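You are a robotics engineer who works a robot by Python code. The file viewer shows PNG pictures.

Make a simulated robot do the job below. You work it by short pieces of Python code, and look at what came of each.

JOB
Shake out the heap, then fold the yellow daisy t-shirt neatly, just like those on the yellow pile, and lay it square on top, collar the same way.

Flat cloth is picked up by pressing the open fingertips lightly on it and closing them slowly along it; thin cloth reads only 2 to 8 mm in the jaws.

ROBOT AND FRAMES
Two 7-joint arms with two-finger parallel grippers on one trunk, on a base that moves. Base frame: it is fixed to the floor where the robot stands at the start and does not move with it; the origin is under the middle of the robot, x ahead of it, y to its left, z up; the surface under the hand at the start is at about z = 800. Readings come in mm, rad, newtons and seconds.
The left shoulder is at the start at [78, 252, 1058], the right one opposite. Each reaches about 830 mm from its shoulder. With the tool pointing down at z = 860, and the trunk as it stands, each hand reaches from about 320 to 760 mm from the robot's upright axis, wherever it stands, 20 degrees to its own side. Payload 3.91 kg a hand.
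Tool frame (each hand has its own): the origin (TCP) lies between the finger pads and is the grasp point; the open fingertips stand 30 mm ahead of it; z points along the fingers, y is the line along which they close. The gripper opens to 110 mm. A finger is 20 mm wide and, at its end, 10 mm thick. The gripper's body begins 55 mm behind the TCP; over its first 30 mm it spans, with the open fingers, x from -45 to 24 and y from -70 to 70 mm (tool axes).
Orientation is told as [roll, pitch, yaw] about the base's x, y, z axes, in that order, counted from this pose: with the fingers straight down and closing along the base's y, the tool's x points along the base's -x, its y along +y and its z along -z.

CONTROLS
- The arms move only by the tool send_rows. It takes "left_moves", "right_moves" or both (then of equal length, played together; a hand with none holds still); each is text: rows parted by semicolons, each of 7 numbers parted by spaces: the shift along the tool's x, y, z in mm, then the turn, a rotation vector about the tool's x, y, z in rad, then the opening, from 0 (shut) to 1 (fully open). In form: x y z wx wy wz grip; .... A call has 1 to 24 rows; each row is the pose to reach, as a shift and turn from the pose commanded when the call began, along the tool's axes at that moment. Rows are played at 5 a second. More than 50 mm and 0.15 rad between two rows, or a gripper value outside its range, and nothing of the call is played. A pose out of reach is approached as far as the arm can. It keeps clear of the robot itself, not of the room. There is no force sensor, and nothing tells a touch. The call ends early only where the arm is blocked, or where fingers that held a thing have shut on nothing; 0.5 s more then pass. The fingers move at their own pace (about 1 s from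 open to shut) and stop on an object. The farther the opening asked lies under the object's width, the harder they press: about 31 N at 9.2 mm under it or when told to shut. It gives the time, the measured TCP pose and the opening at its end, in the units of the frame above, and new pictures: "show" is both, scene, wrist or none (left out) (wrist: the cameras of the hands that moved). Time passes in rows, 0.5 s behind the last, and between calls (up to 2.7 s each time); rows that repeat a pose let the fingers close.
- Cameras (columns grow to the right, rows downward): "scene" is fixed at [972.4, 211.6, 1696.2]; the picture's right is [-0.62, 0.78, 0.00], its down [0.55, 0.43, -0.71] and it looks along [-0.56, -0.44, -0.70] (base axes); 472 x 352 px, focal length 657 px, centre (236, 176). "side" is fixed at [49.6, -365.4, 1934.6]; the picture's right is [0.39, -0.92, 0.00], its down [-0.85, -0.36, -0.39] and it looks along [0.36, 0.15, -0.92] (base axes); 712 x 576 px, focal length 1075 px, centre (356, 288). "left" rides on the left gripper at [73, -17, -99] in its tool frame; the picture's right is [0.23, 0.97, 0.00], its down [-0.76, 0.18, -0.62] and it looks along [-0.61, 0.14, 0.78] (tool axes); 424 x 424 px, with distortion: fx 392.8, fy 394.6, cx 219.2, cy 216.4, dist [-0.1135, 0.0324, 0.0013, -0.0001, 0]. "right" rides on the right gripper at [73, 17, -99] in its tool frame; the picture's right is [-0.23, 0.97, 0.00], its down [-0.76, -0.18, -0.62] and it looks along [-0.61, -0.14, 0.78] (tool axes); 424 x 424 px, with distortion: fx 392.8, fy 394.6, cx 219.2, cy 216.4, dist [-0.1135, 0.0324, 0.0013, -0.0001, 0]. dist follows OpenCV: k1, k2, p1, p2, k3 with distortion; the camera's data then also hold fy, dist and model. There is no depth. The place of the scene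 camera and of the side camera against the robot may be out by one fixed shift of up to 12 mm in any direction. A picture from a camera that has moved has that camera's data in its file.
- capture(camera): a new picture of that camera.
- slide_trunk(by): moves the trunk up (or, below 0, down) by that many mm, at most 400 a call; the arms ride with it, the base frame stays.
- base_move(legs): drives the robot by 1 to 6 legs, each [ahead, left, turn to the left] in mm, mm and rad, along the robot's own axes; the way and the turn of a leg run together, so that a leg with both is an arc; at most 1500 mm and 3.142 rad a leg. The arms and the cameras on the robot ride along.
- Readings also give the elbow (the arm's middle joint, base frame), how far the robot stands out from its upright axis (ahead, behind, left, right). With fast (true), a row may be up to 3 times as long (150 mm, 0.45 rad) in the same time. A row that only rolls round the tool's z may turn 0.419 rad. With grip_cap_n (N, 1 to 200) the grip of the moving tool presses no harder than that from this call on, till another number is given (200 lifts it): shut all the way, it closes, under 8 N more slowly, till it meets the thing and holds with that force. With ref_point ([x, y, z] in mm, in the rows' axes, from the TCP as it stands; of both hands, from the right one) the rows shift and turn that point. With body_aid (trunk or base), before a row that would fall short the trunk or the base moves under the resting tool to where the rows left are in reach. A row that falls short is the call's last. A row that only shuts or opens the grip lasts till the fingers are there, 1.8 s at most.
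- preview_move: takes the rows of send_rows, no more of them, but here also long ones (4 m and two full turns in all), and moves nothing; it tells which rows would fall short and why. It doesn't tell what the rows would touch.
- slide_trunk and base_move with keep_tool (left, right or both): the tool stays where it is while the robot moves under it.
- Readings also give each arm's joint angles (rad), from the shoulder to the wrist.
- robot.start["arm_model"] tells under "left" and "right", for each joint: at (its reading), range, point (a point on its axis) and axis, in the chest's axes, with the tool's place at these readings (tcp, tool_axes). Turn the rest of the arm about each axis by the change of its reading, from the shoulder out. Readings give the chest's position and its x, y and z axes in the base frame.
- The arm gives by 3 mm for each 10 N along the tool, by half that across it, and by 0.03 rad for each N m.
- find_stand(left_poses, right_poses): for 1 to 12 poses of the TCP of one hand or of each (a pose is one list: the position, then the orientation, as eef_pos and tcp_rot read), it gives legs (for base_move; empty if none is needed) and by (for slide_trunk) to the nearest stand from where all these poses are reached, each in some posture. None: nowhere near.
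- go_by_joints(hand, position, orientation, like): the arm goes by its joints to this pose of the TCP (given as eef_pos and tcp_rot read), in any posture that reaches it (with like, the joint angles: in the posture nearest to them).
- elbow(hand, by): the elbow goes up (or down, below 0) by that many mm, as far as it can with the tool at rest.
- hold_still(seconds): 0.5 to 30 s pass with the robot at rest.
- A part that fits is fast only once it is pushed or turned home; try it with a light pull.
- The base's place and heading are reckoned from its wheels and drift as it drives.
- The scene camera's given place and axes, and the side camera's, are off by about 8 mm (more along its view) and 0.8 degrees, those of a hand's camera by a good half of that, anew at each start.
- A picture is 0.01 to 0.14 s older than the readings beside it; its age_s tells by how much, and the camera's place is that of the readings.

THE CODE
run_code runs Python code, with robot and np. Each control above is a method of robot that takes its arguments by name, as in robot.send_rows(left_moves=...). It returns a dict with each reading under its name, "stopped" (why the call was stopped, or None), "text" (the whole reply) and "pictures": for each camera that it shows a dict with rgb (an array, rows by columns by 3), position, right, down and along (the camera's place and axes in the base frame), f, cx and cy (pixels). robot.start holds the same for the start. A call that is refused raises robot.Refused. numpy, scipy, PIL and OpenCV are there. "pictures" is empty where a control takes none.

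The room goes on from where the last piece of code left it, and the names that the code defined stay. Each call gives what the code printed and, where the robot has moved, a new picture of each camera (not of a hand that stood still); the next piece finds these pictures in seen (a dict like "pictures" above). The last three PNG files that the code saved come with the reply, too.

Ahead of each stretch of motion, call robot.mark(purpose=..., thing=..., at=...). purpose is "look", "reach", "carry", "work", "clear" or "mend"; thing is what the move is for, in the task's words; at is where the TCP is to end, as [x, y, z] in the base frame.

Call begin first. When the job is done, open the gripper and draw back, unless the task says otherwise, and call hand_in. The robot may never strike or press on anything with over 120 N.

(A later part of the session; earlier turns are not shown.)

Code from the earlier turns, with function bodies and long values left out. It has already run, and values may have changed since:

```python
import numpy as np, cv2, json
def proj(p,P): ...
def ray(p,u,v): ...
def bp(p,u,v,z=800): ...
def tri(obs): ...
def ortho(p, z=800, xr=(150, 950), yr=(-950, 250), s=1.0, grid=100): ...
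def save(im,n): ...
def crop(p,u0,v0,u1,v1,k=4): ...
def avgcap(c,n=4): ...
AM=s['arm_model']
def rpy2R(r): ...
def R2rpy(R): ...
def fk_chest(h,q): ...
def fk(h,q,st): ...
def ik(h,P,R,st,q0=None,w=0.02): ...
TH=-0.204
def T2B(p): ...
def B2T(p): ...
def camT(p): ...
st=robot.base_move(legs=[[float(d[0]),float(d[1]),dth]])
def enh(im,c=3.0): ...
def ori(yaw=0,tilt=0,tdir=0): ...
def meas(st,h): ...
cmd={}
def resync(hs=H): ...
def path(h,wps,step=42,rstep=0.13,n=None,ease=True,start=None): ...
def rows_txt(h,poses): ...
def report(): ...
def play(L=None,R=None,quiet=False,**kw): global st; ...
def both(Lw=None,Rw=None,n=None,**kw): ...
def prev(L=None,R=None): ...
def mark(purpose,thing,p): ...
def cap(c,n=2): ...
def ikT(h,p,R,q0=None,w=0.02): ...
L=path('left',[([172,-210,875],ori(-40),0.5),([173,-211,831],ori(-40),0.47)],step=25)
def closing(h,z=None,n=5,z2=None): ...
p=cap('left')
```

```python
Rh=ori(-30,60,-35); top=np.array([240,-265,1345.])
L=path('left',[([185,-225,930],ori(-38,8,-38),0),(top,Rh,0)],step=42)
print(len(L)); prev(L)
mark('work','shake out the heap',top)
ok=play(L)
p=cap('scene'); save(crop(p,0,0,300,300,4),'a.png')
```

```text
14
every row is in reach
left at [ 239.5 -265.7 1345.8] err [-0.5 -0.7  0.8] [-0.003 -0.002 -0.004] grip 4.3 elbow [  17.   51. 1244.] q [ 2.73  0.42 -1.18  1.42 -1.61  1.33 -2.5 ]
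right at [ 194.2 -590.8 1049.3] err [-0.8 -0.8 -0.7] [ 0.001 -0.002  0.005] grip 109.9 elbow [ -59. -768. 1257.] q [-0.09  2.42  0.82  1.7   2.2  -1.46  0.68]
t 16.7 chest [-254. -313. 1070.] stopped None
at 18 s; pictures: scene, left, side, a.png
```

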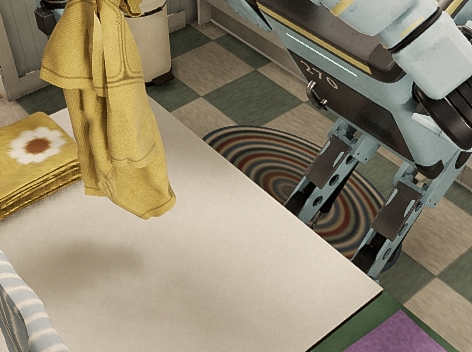

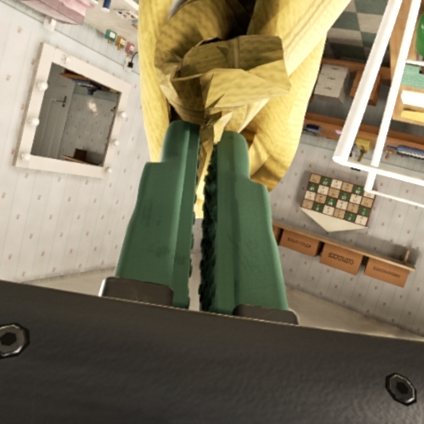

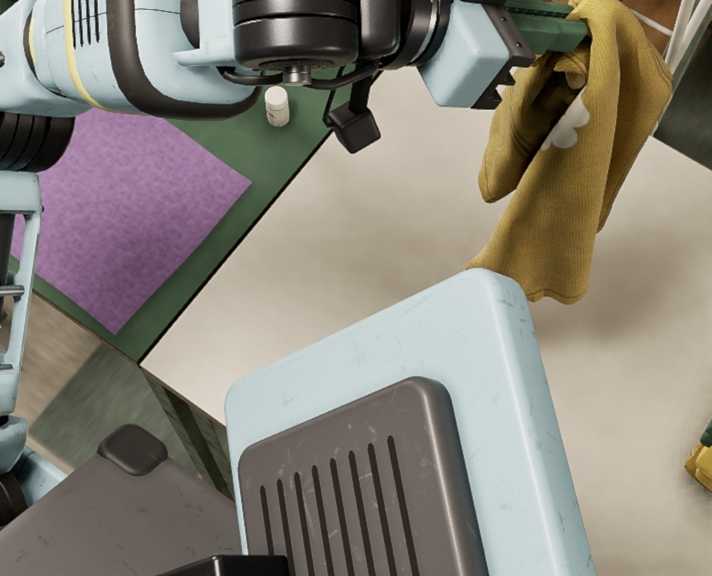

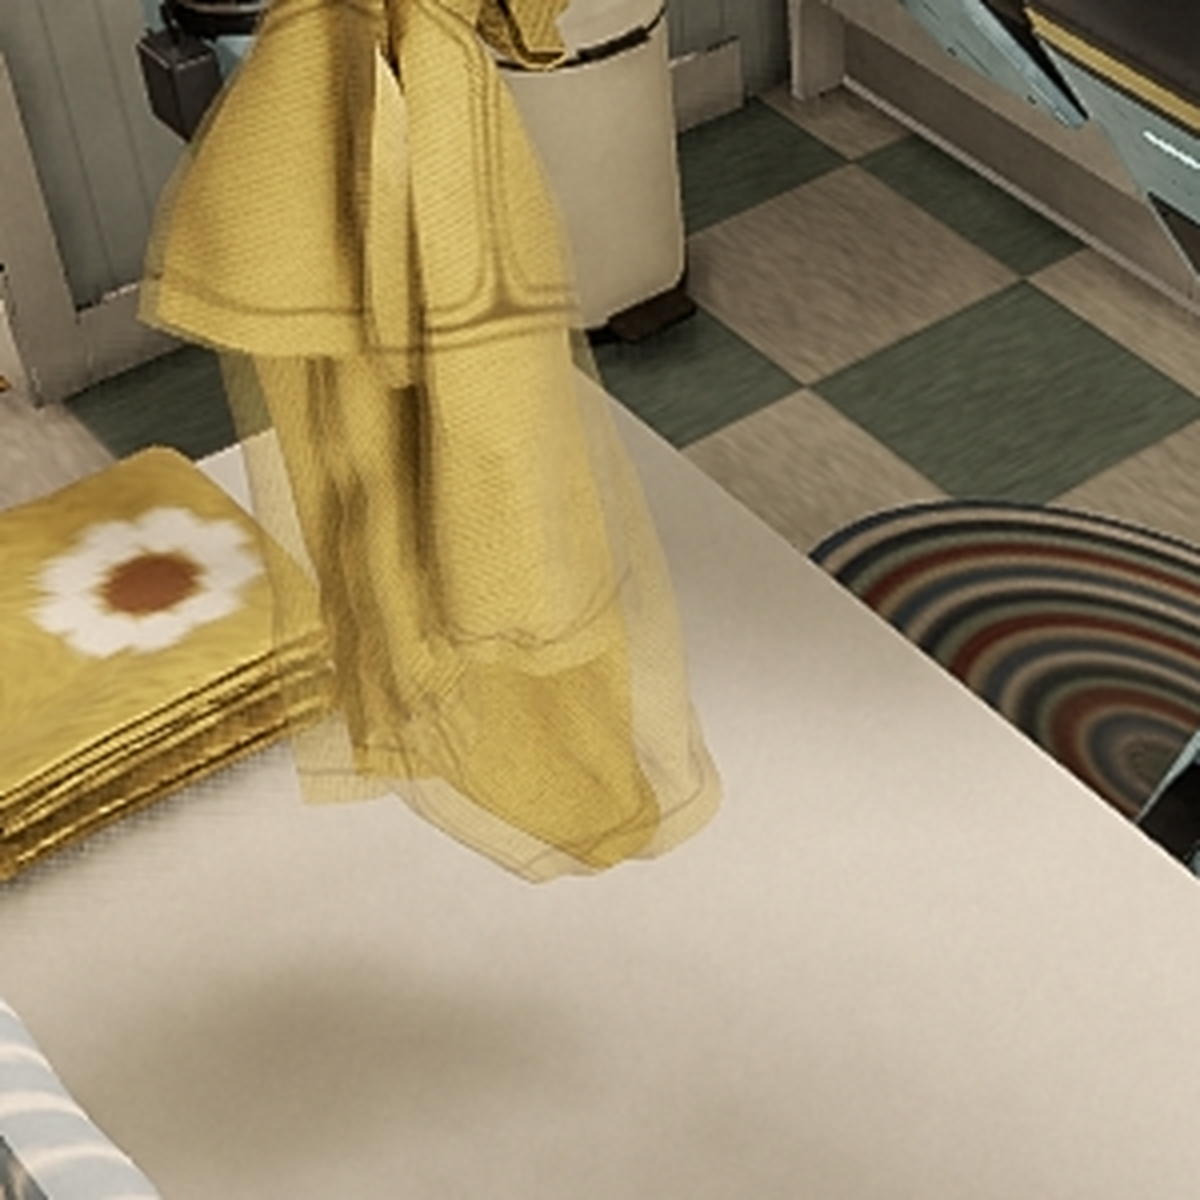

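```python
mark('work','shake out the heap',top)
seq=[[0,0,35],[0,0,-45],[15,-10,40],[-15,10,-45],[15,-10,40],[-10,5,-35],[0,0,0],[0,0,0]]
L=[(top+np.array(d),Rh,0) for d in seq]
play(L,fast=True)
st=robot.hold_still(seconds=2.0)
T3={c:cap(c,1) for c in ['scene','side','left','right']}
save(crop(T3['scene'],0,0,260,260,4),'a.png'); save(crop(T3['side'],400,0,712,330,3),'b.png')
```

```text
left at [ 239.  -265.4 1345.3] err [-1.  -0.4  0.3] [-0.002 -0.001 -0.003] grip 4.3 elbow [  26.   45. 1235.] q [ 2.68  0.4  -1.1   1.43 -1.67  1.38 -2.5 ]
right at [ 194.4 -590.4 1049.5] err [-0.6 -0.4 -0.5] [ 0.001 -0.002  0.005] grip 109.9 elbow [ -59. -768. 1257.] q [-0.09  2.42  0.82  1.7   2.2  -1.45  0.68]
t 21.5 chest [-254. -312. 1070.] stopped None
at 24 s; pictures: scene, side, a.png, b.png
```

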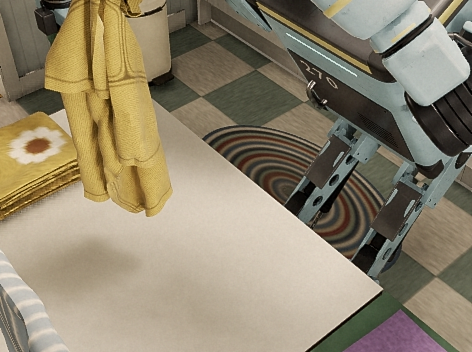

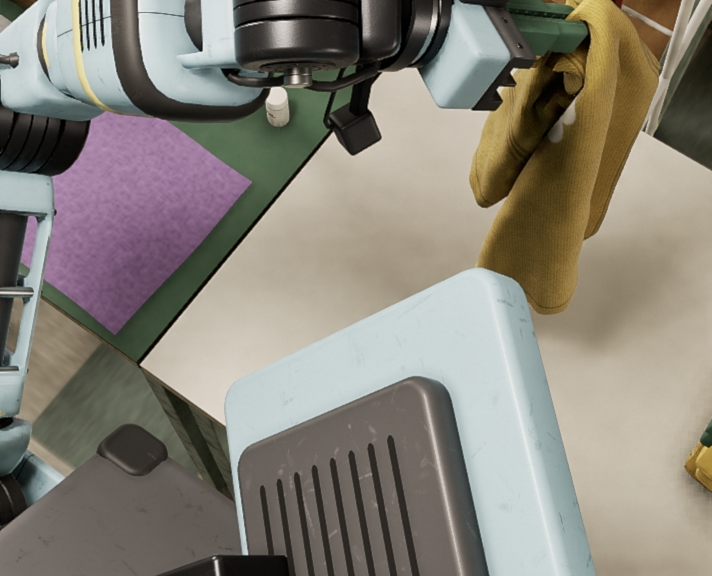

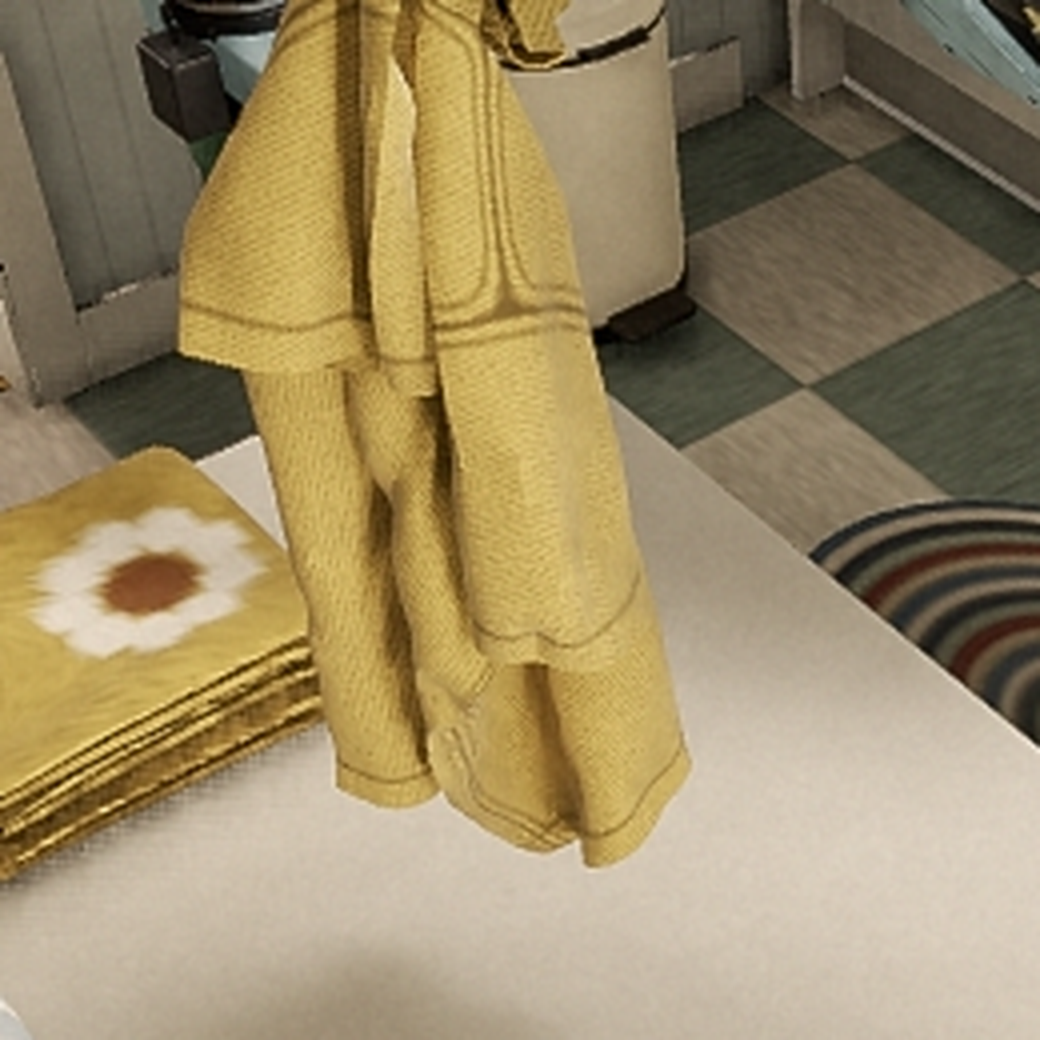

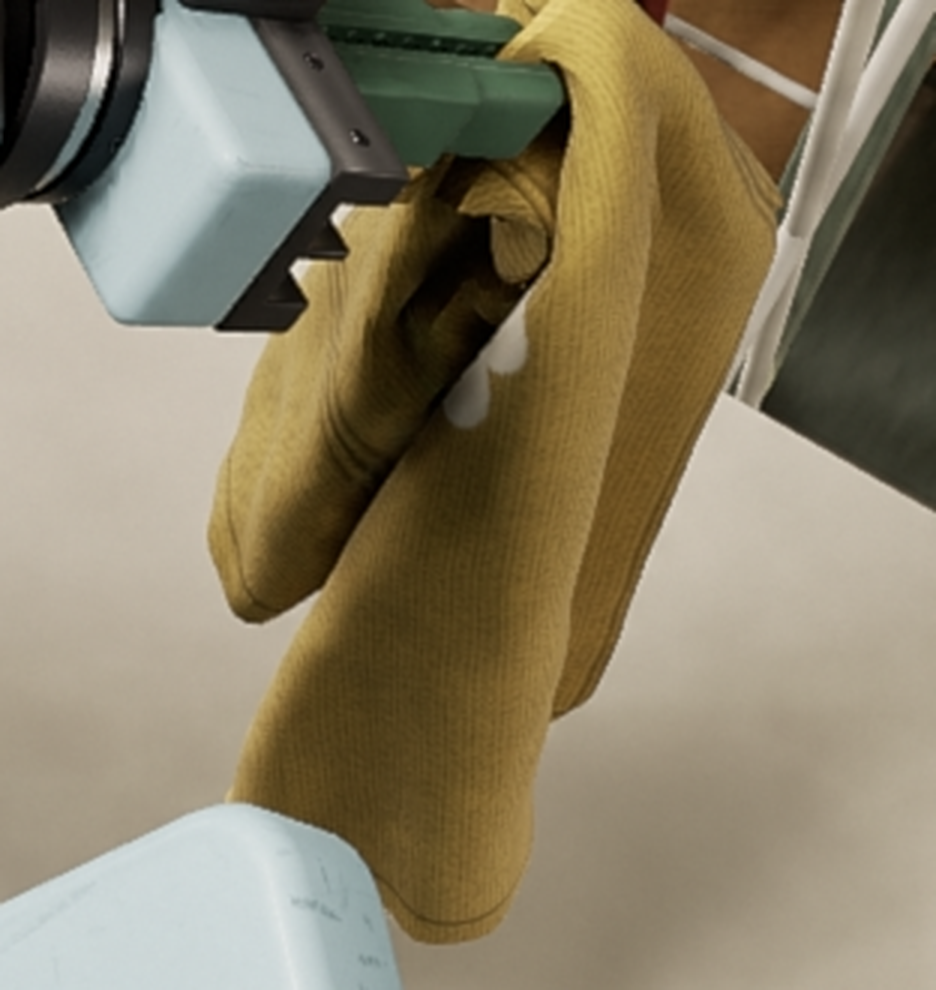

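```python
def up(p,k=3,g=50,box=None):
    im=p['rgb']; u0,v0,u1,v1=box or (0,0,im.shape[1],im.shape[0])
    o=crop(im,u0,v0,u1,v1,k).copy()
    for u in range((u0+g-1)//g*g,u1,g):
        cv2.line(o,((u-u0)*k,0),((u-u0)*k,8),(255,0,0),1); cv2.putText(o,str(u),((u-u0)*k+2,20),0,0.45,(255,0,0),1)
        for v in range((v0+g-1)//g*g,v1,g): cv2.drawMarker(o,((u-u0)*k,(v-v0)*k),(0,100,255),cv2.MARKER_CROSS,7,1)
    for v in range((v0+g-1)//g*g,v1,g): cv2.putText(o,str(v),(2,(v-v0)*k+4),0,0.45,(255,0,0),1)
    return o
save(up(T3['left'],3,50,(50,0,400,300)),'a.png')
print(tri([(T3['scene'],128,78),(T3['side'],505,135)]))
print(tri([(T3['scene'],46,88),(T3['side'],645,120)]))
for z in [1320,1300,1280,1260,1240]:
    X=bp(T3['side'],657,66,z); print(X.round(),proj(T3['scene'],X).round(),proj(T3['left'],X).round())
p,R=meas(st,'left'); tip=p+30*R[:,2]; print(tip,proj(T3['side'],tip),proj(T3['scene'],tip),proj(T3['left'],tip))
print(tri([(T3['scene'],172,190),(T3['side'],478,268)]))
```

```text
(array([ 257.72158996, -266.2687049 , 1195.78954061]), [array([10.6,  2.6]), array([16.4, -6.1])])
(array([ 342.36955692, -345.42514249, 1176.04204414]), [array([6.1, 2.1]), array([ 9.2, -4.2])])
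[ 278. -341. 1320.] [ 79. -26.] [132. 114.]
[ 293. -339. 1300.] [71. -6.] [163.  83.]
[ 308. -336. 1280.] [64. 13.] [192.  56.]
[ 323. -334. 1260.] [57. 33.] [218.  32.]
[ 338. -331. 1240.] [50. 52.] [241.  10.]
[ 260.20553547 -281.36438447 1330.13511474] [570.49136089  33.36623156] [117.25634239 -20.26493745] [217.9190671  158.78516995]
(array([ 227.72288689, -267.03667034,  976.78600365]), [array([-2.5, -0.5]), array([-3.9,  1. ])])
at 24 s; pictures: a.png
```

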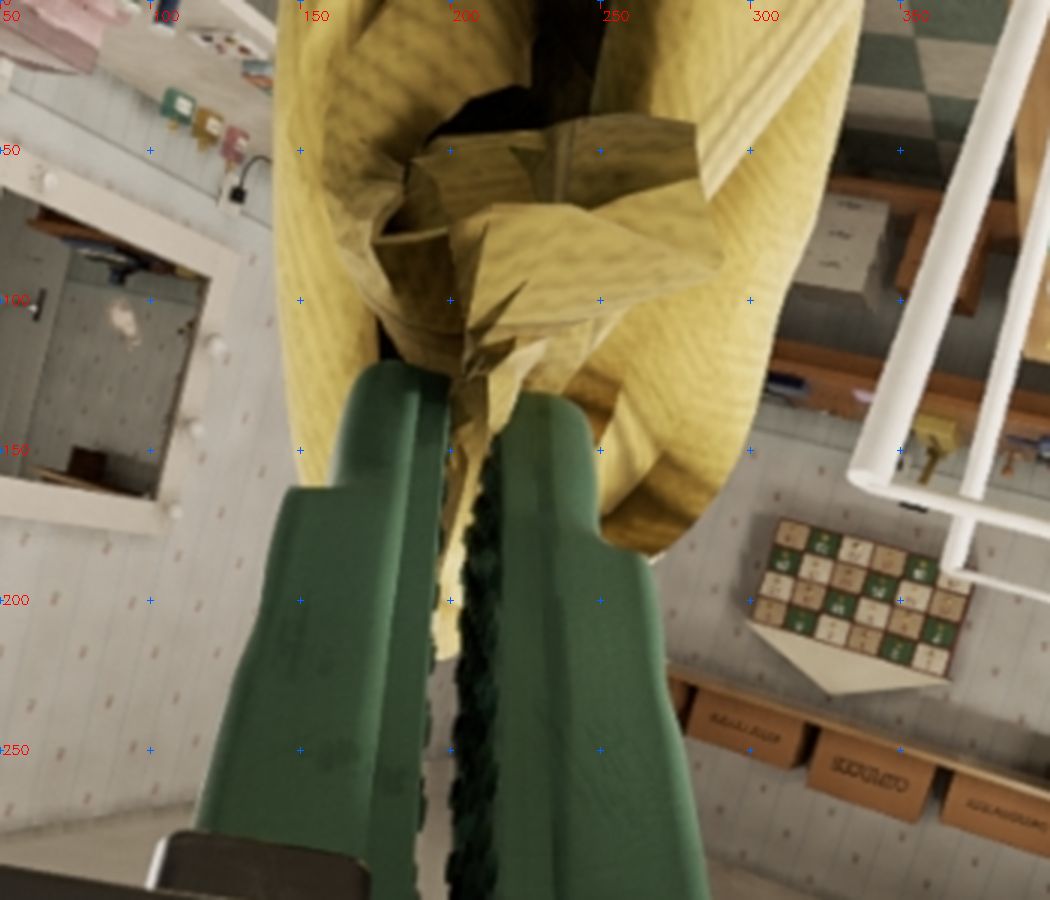

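```python
L=path('left',[([335,-280,1240],ori(-35,55,-35),0),([270,-285,1085],ori(-42,35,-40),0),([150,-295,925],ori(-48,12,-45),0),([75,-300,858],ori(-50),0)],step=40)
print(len(L)); prev(L)
mark('work','spread the t-shirt, shoulders uppermost',[75,-300,858])
play(L)
T4={c:cap(c,1) for c in ['scene','left','right']}
save(ortho(T4['scene'],820,(0,500),(-550,-100),2.2,50),'a.png')
```

```text
17
every row is in reach
left at [  74.6 -301.   858.7] err [-0.4 -1.   0.7] [-0.003 -0.003  0.003] grip 4.3 elbow [  89.    7. 1057.] q [ 2.13  0.29 -1.6   2.01 -1.6   1.54 -2.29]
right at [ 194.3 -591.  1049.4] err [-0.7 -1.  -0.6] [ 0.001 -0.002  0.005] grip 109.9 elbow [ -59. -768. 1258.] q [-0.09  2.42  0.81  1.7   2.2  -1.45  0.68]
t 28.0 chest [-254. -313. 1071.] stopped None
at 28 s; pictures: scene, left, side, a.png
```

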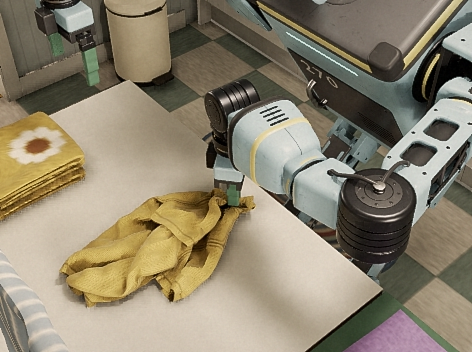

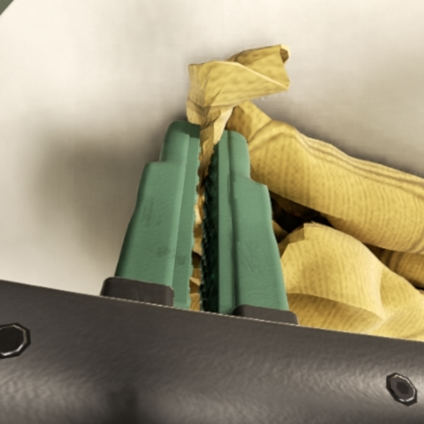

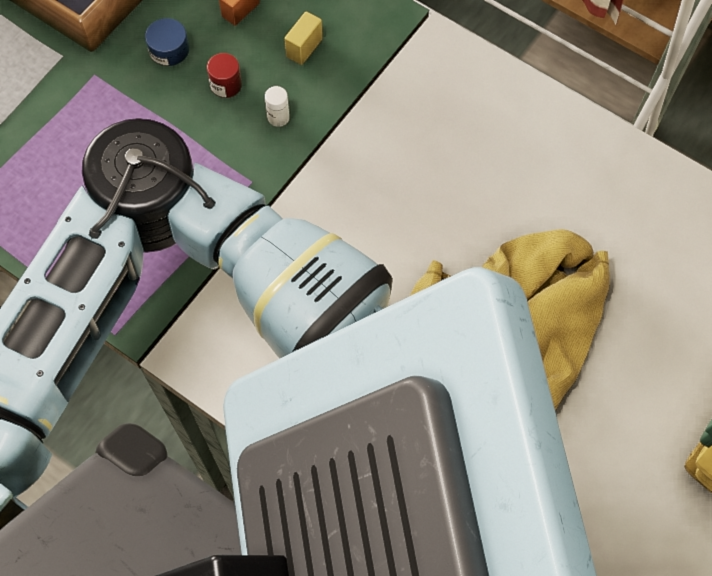

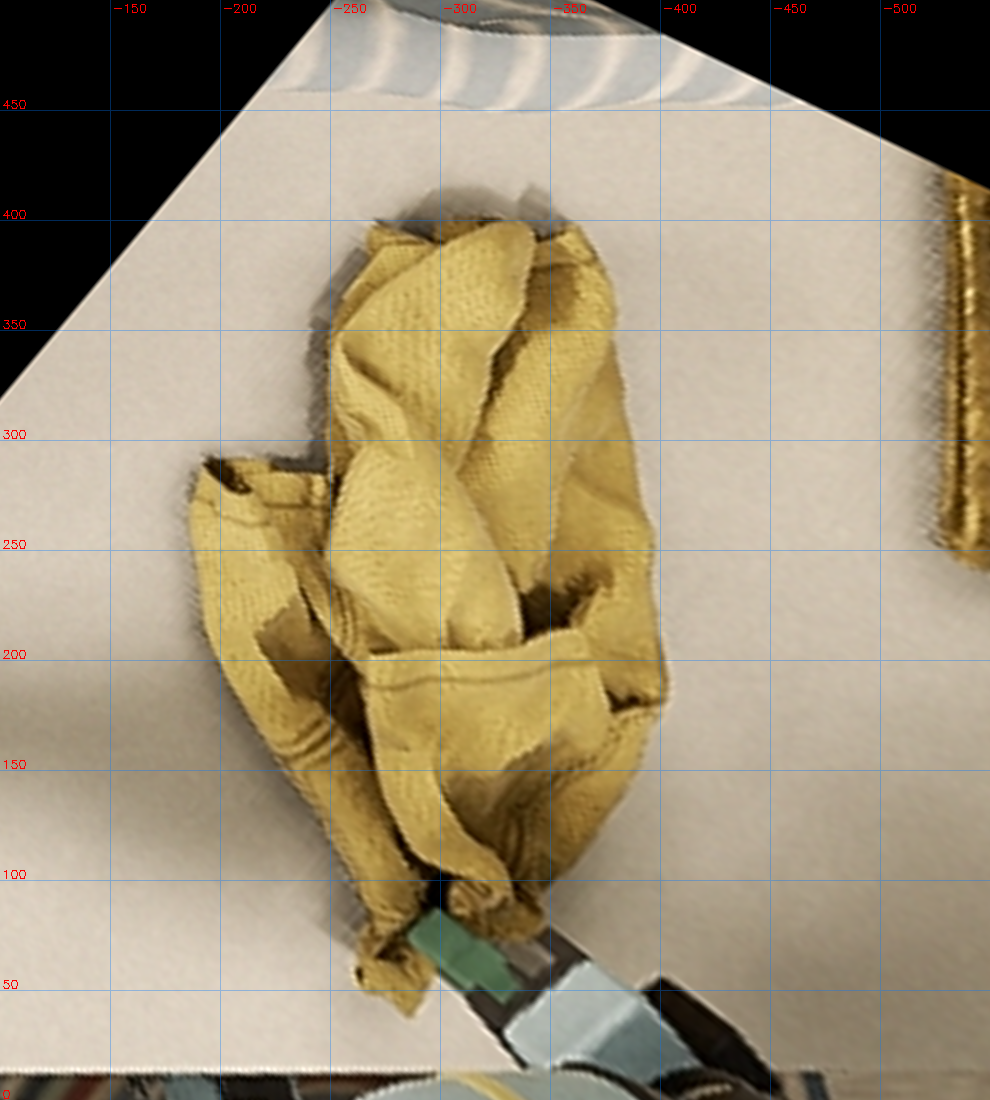

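```python
mark('reach','shoulders of the t-shirt',[135,-195,945])
p0,Ra,_=cmd['left']
Lp=[(p0+[0,0,-4],Ra,0.35),(p0+[0,0,-2],Ra,0.35)]
Lp+=path('left',[([80,-290,905],ori(-42),0.4),([135,-195,945],ori(28),0.55)],start=Lp[-1])
Rp=[tuple(cmd['right'])]*4+path('right',[([50,-392,965],ori(45),0.55)],n=len(Lp)-3)
print(len(Lp),len(Rp))
play(Lp,Rp)
T5={c:cap(c,2) for c in ['scene','left','right']}
save(np.hstack([up(T5['left'],2,50,(0,0,424,330)),up(T5['right'],2,50,(0,0,424,330))]),'a.png')
save(np.hstack([ortho(T5[c],825,(20,320),(-440,-150),2.2,50) for c in ['left','right','scene']]),'b.png')
```

```text
14 15
left at [ 135.3 -196.   944.8] err [ 0.3 -1.  -0.2] [0.001 0.003 0.001] grip 61.2 elbow [  51.  100. 1110.] q [ 2.31  0.59 -1.54  1.97 -1.39  1.64 -1.26]
right at [  64.5 -414.2  973.1] err [ 14.5 -22.2   8.1] [ 0.003 -0.004 -0.078] grip 62.9 elbow [  46. -723. 1142.] q [-0.72  2.56  1.63  2.18  1.88 -1.61  0.9 ]
t 31.7 chest [-254. -313. 1069.] stopped None
at 32 s; pictures: scene, right, left, side, a.png, b.png
```

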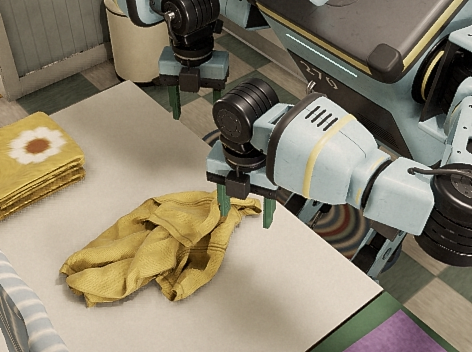

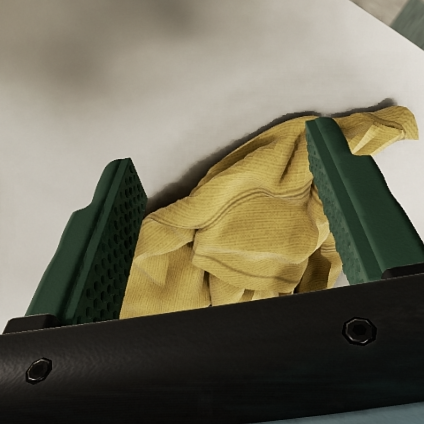

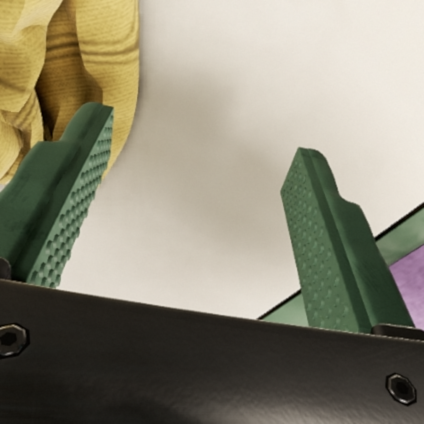

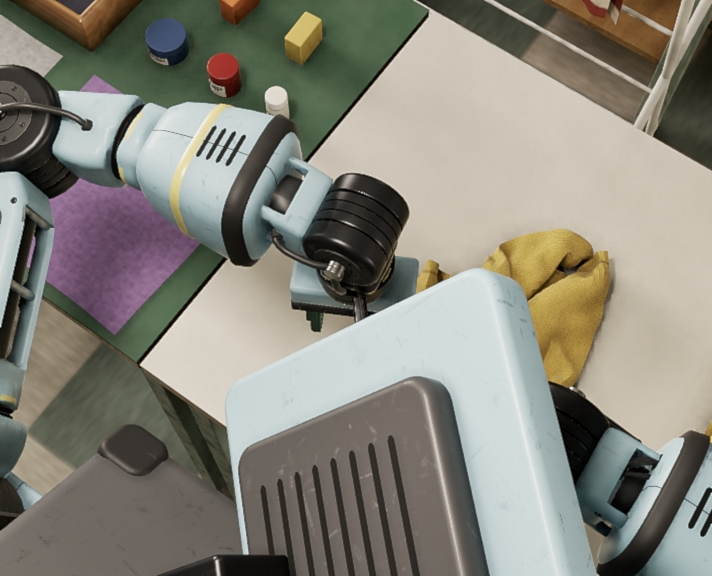

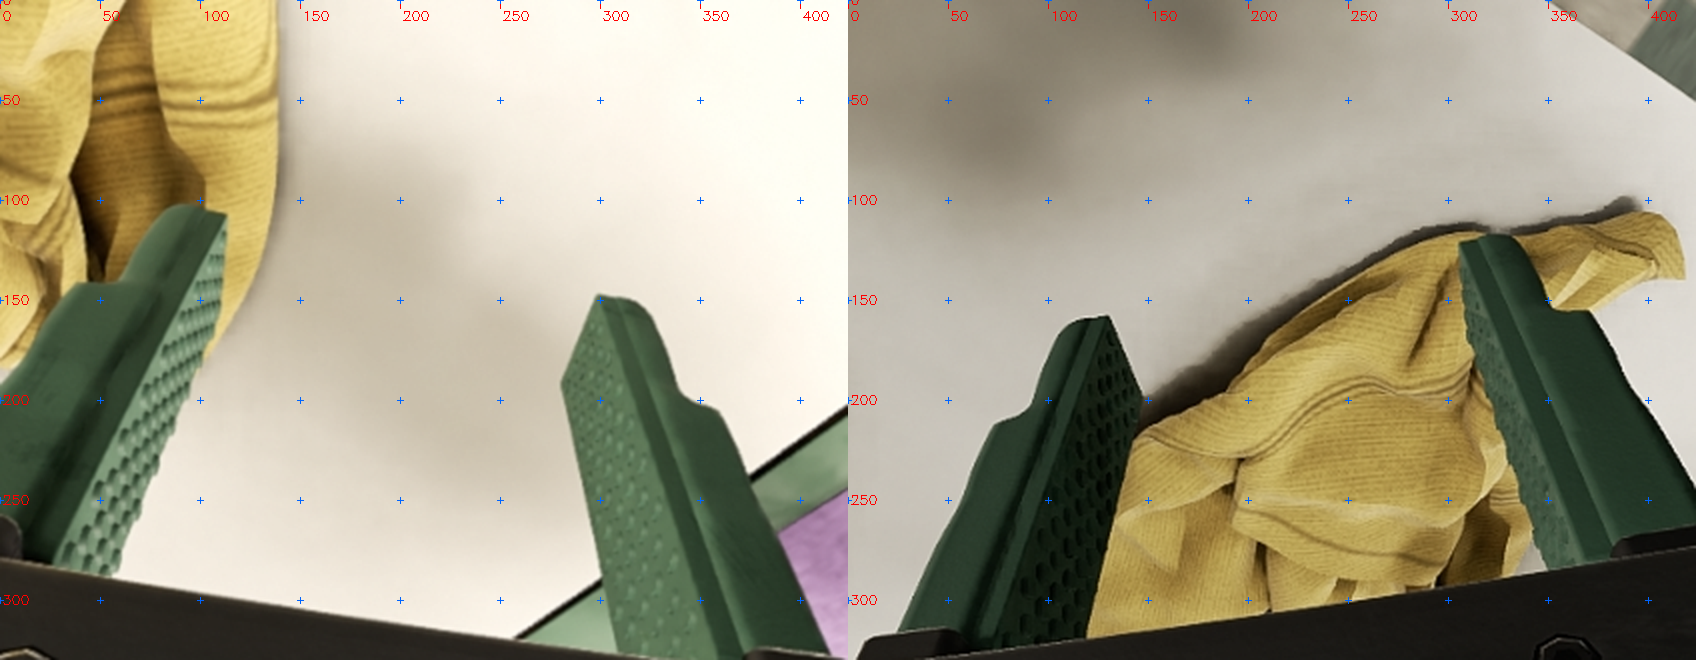

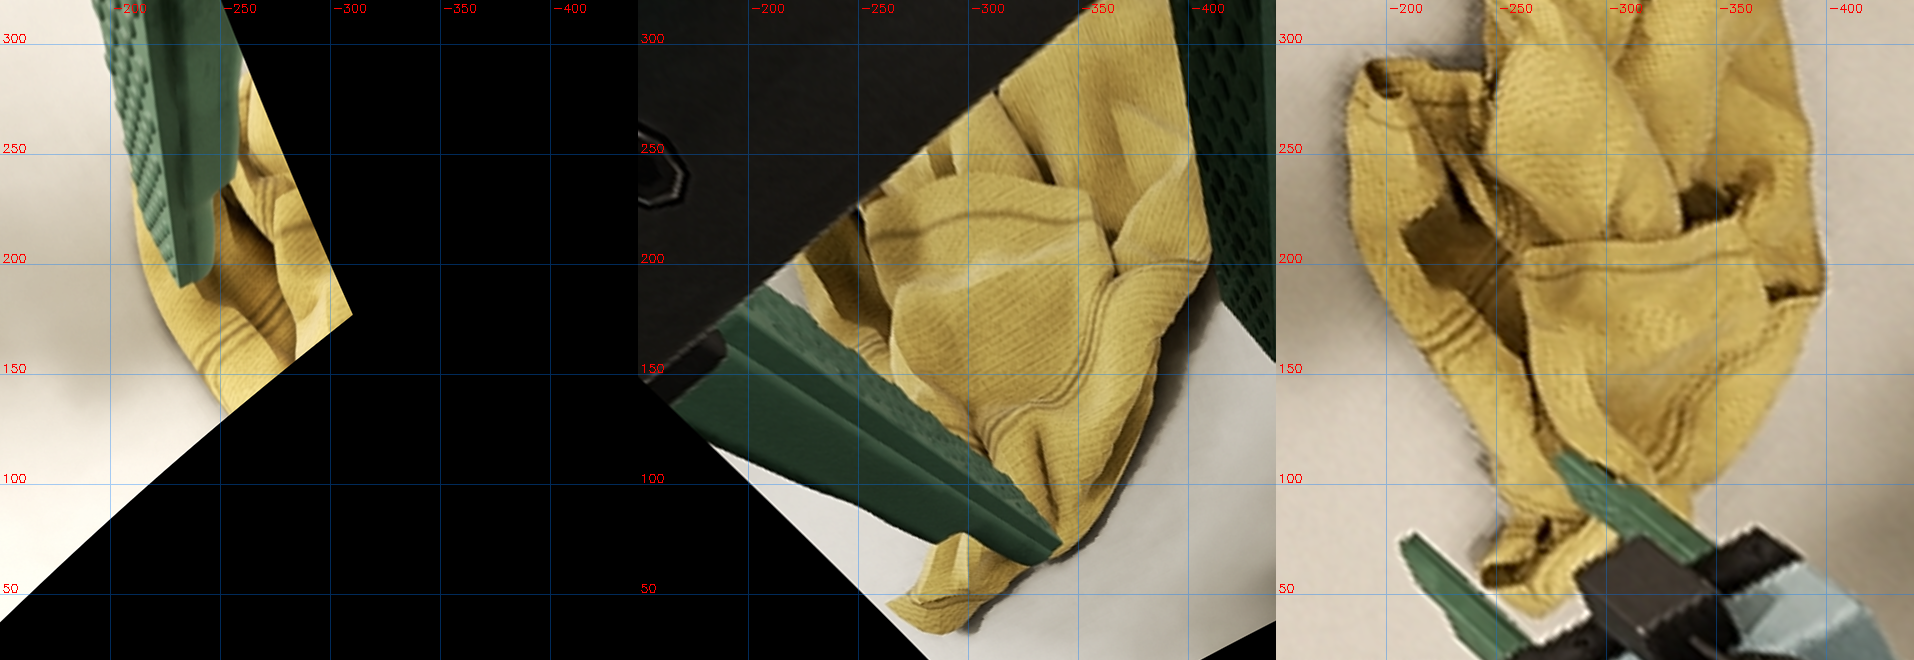

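```python
print(st['text'][:900])
resync(['right'])
q=np.array(st['right_joint angles']); qa=q.copy(); qa[0]+=np.pi; qa[1]=np.pi-qa[1]; qa[2]-=np.pi
qa,e,er=ikT('right',*meas(st,'right'),q0=qa); print(qa.round(2),e,er)
for P,R in [([100,-330,850],ori(30)),([100,-90,850],ori(90,45,90)),([380,-450,845],ori(0)),([450,-440,1230],ori(90,60,0))]:
    for q0 in [q,qa]:
        r=ikT('right',P,R,q0=q0); print(P,r[0].round(2),round(r[1],1),round(r[2],3))
prev(None,[(np.array([100,-330,900.]),ori(30),0.5)])
```

```text
time: 31.7
left_eef_pos: [407.8, -217.3, 944.8]
left_tcp_rot: [0.002, 0.002, 0.286]
left_grip_width: 61.2
left_joint angles: [2.311, 0.59, -1.536, 1.972, -1.386, 1.635, -1.262]
left_elbow: [385.0, 89.9, 1110.0]
right_eef_pos: [294.2, -416.7, 973.1]
right_tcp_rot: [0.0, -0.005, 0.503]
right_grip_width: 62.9
right_joint angles: [-0.721, 2.559, 1.628, 2.176, 1.881, -1.606, 0.902]
right_elbow: [214.1, -715.1, 1142.1]
right hand out of reach, approached as far as the arm can: row 14 (row 14: joint 2 at its end (1 is at the shoulder); short by 15.0 mm and 0.052 rad)
left joints allow a turn about the tool's z of: [1.745, -4.538]
right joints allow a turn about the tool's z of: [2.094, -3.84]
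trunk travel left (down, up): [-321.0, 193.0]
robot x, y, heading: [-55.1, -240.4, -0.197]
stands out: [500.0, 310.0, 470.0, 470.0]
chest position: [3.3, -253.2, 1069.1]
chest axes: [[0.8264, -0.1687, -0.5
[ 2.42  0.58 -1.51  2.18  1.88 -1.61  0.9 ] 6.875013171445378e-06 4.9140584548634896e-08
[100, -330, 850] [-1.07  2.54  1.57  2.16  1.48 -1.34  1.03] 49.8 0.23
[100, -330, 850] [ 2.21  0.31 -1.7   1.95  1.6  -1.44  1.11] 0.0 0.0
[100, -90, 850] [-1.12  2.54  1.4   2.16  1.22 -0.37  0.13] 172.8 0.281
[100, -90, 850] [ 1.99 -0.01 -1.64  1.62  1.34 -0.73  0.11] 0.0 0.0
[380, -450, 845] [-1.06  2.54  1.57  1.41  1.5  -1.24  0.81] 65.4 0.294
[380, -450, 845] [ 2.14  0.12 -1.71  0.63  1.69 -1.49  0.51] 0.0 0.0
[450, -440, 1230] [-0.57  2.54  1.57  1.45  1.06 -0.94 -0.61] 64.9 0.241
[450, -440, 1230] [ 2.7   0.23 -1.77  0.93  1.34 -1.05 -0.76] 0.0 0.0
right hand would fall short: row 1 (row 1: joint 2 at its end (1 is at the shoulder); short by 116.0 mm and 0.175 rad; another posture of the arm reaches the last pose; with body_aid the robot looks for a place from which the rows are in reach)
at 32 s; pictures: scene, side
```

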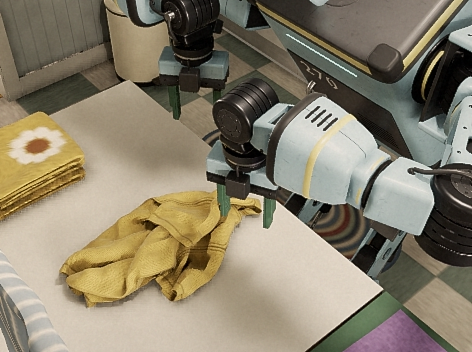

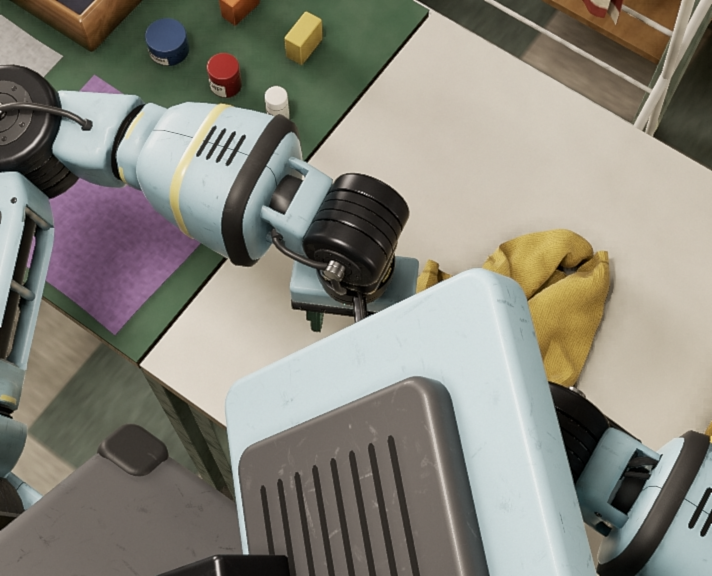

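```python
mark('reach','left-hand shoulder of the t-shirt',[157,-248,840])
L=path('left',[([155,-244,885],ori(32),0.42),([157,-248,840],ori(32),0.42)],step=28)
play(L)
p=cap('left',1); save(up(p,3,50,(0,0,424,330)),'a.png')
```

```text
left at [ 156.7 -248.9  840. ] err [-0.3 -0.9 -0. ] [-0.     0.004 -0.002] grip 46.3 elbow [  79.   48. 1059.] q [ 2.15  0.42 -1.67  1.83 -1.58  1.48 -1.18]
right at [  64.3 -414.2  973.3] err [-0.1  0.1  0.2] [0. 0. 0.] grip 62.9 elbow [  47. -722. 1139.] q [-0.73  2.56  1.64  2.17  1.88 -1.62  0.9 ]
t 33.2 chest [-254. -313. 1068.] stopped None
at 33 s; pictures: scene, left, side, a.png
```

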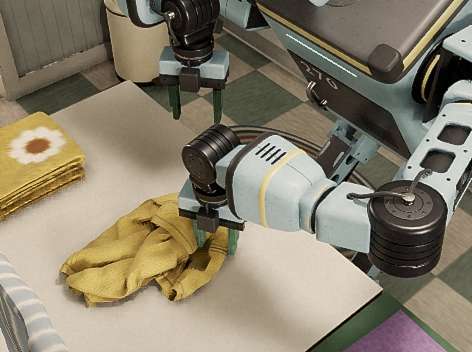

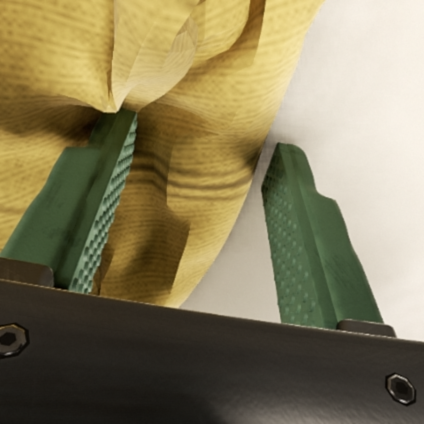

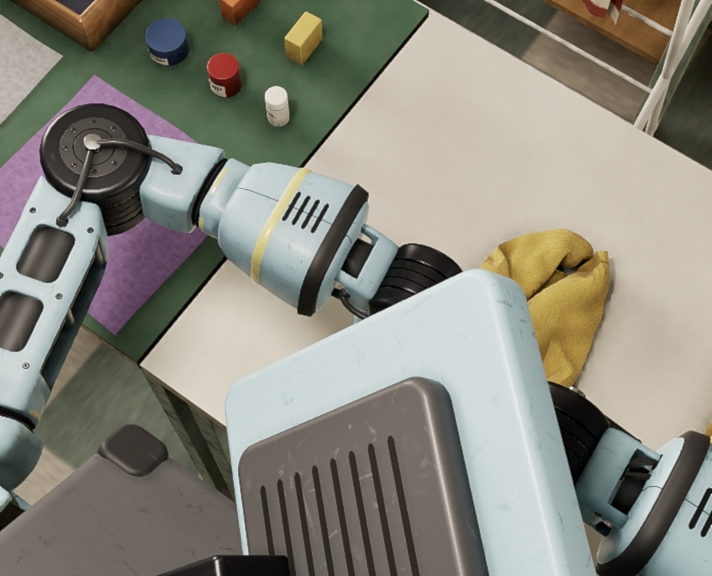

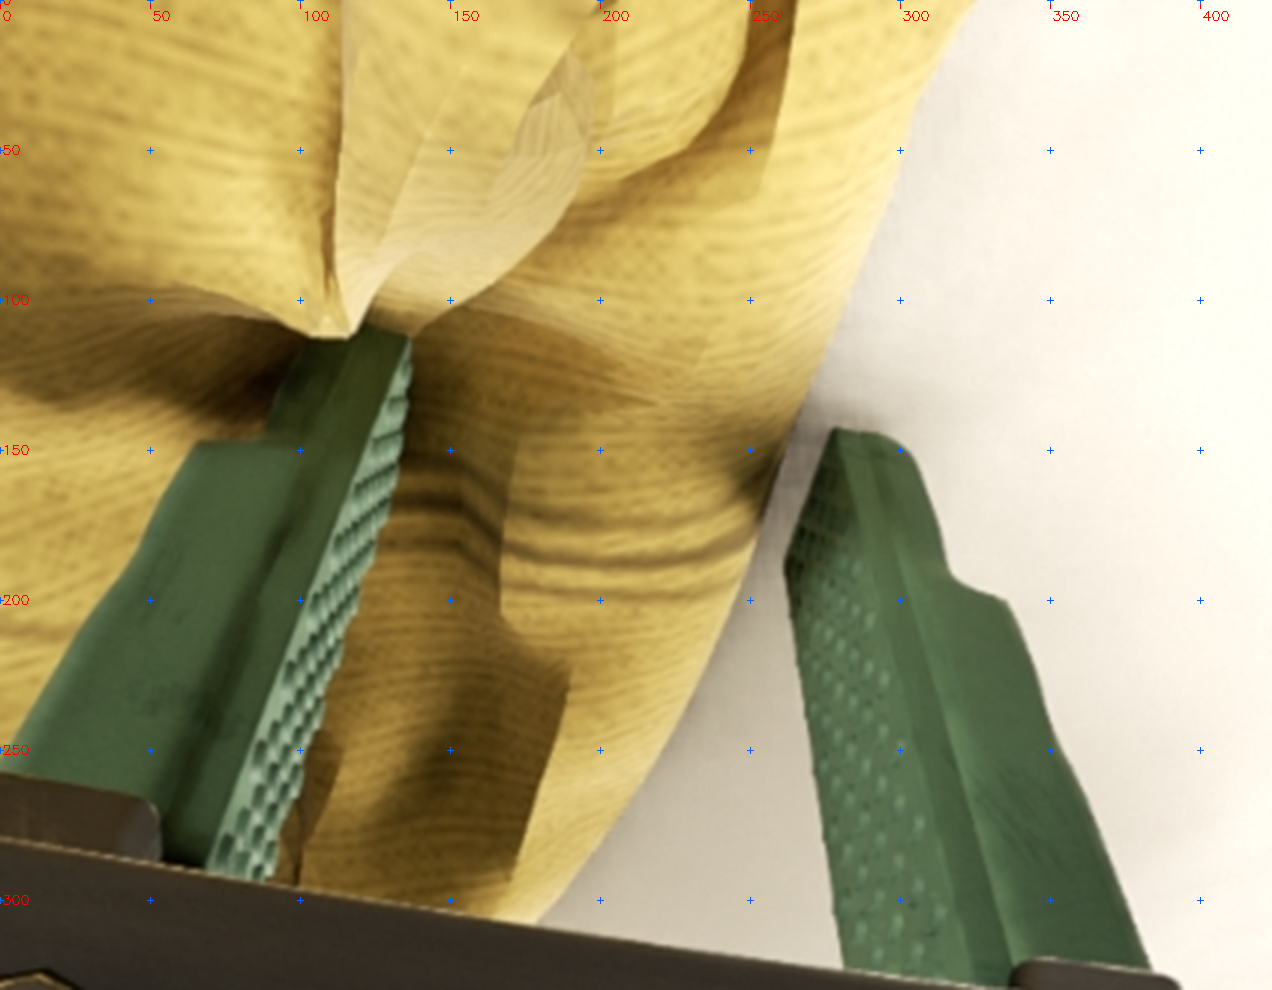

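```python
p0,Ra,_=cmd['left']; y=Ra[:,1]
L=[(p0+[0,0,8]+2*y,Ra,0.37),(p0+[0,0,14]+4*y,Ra,0.30),(p0+[0,0,12]+6*y,Ra,0.27),(p0+[0,0,-2]+6*y,Ra,0.27)]
play(L)
p=cap('left',1); save(up(p,3,50,(0,0,424,330)),'a.png')
```

```text
left at [ 153.9 -244.1  838.4] err [ 0.1 -1.2  0.4] [-0.002  0.003 -0.004] grip 30.0 elbow [  77.   54. 1057.] q [ 2.15  0.44 -1.67  1.85 -1.59  1.48 -1.18]
right at [  64.4 -414.1  973.2] err [-0.   0.1  0.1] [0.002 0.001 0.   ] grip 62.9 elbow [  47. -722. 1139.] q [-0.73  2.56  1.64  2.17  1.88 -1.62  0.9 ]
t 34.6 chest [-253. -313. 1068.] stopped None
at 35 s; pictures: scene, left, side, a.png
```

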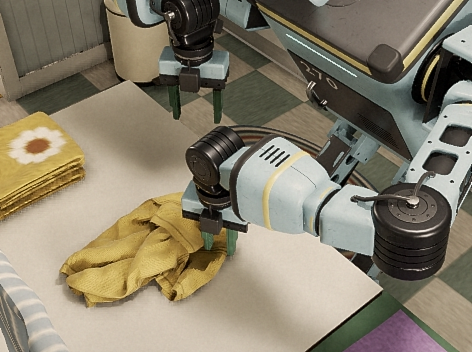

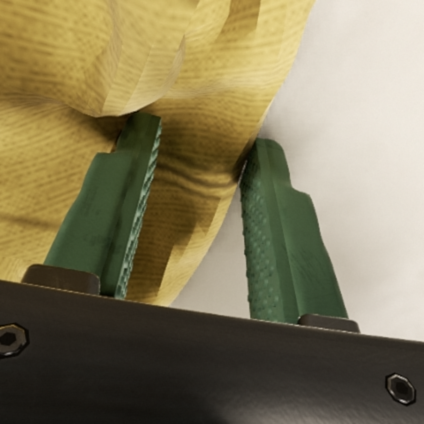

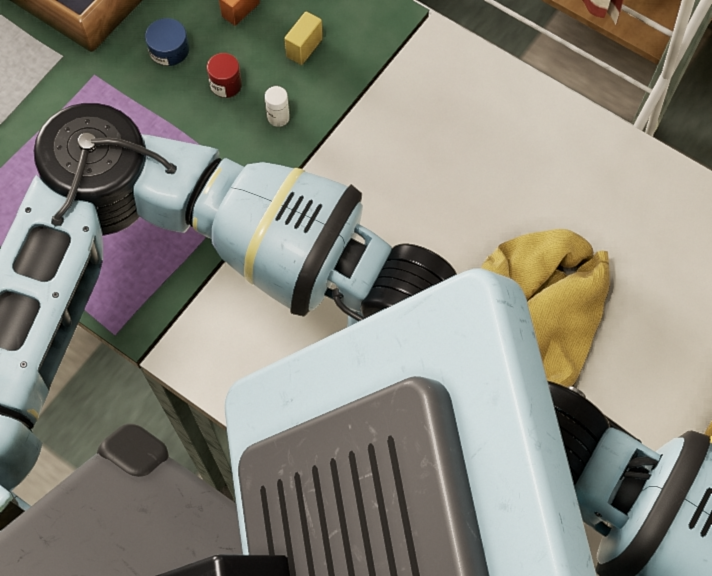

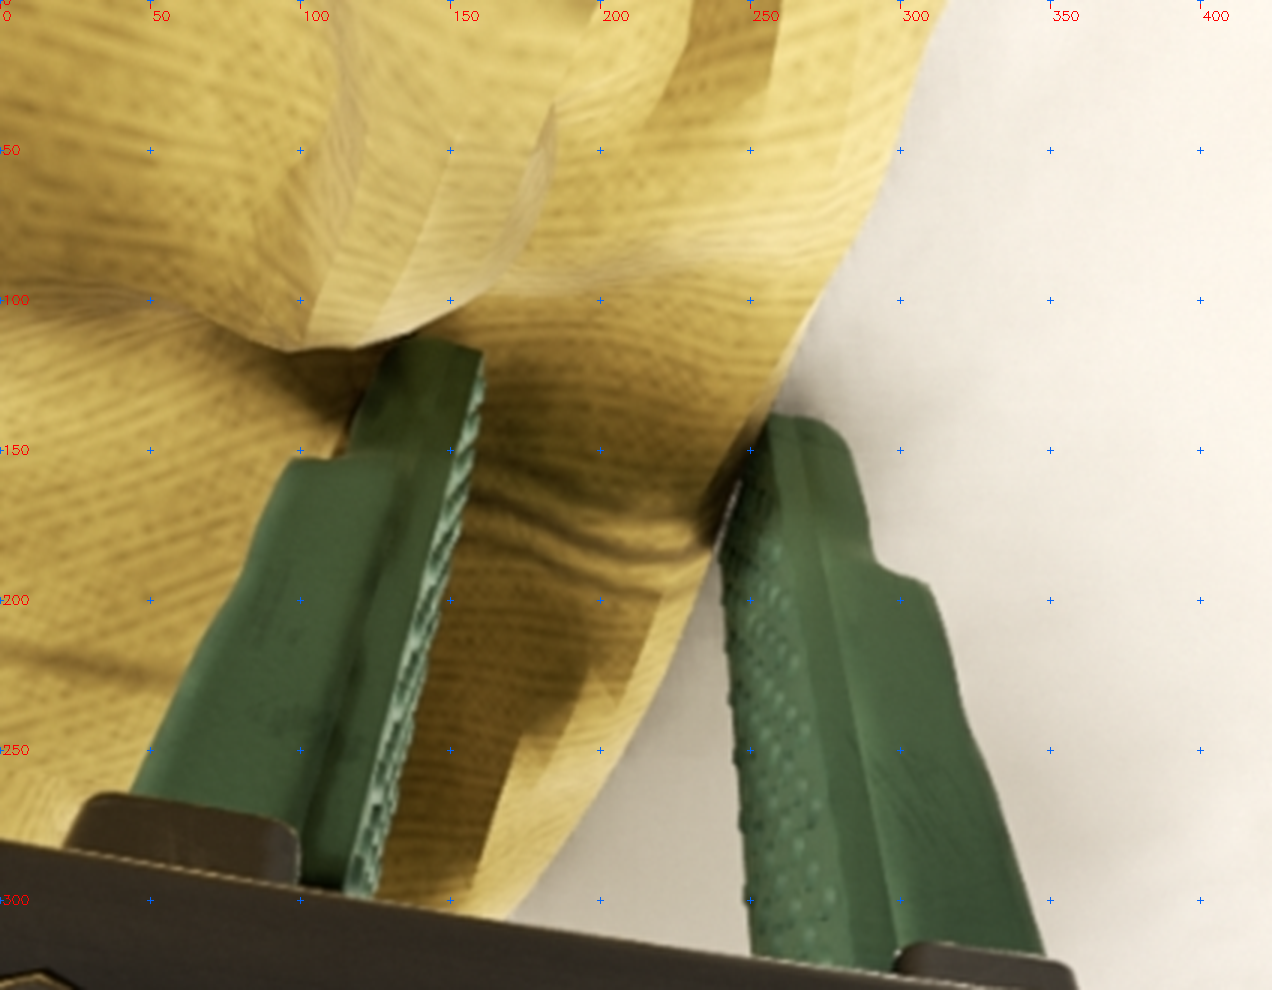

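```python
p0,Ra,_=cmd['left']
L=[(p0+[0,0,-2],Ra,0.2),(p0+[0,0,-3],Ra,0.13),(p0+[0,0,-3],Ra,0.0)]
play(L)
p=cap('left',1); save(up(p,2,50,(0,0,424,330)),'a.png')
```

```text
left at [ 153.6 -244.8  837.4] err [-0.2 -1.9  2.4] [ 0.    -0.002 -0.004] grip 4.8 elbow [  77.   53. 1057.] q [ 2.14  0.44 -1.67  1.85 -1.59  1.48 -1.17]
right at [  64.  -414.2  973.3] err [-0.4  0.   0.2] [0. 0. 0.] grip 62.9 elbow [  47. -722. 1139.] q [-0.73  2.56  1.64  2.17  1.88 -1.62  0.9 ]
t 40.3 chest [-254. -313. 1069.] stopped None
at 40 s; pictures: scene, left, side, a.png
```

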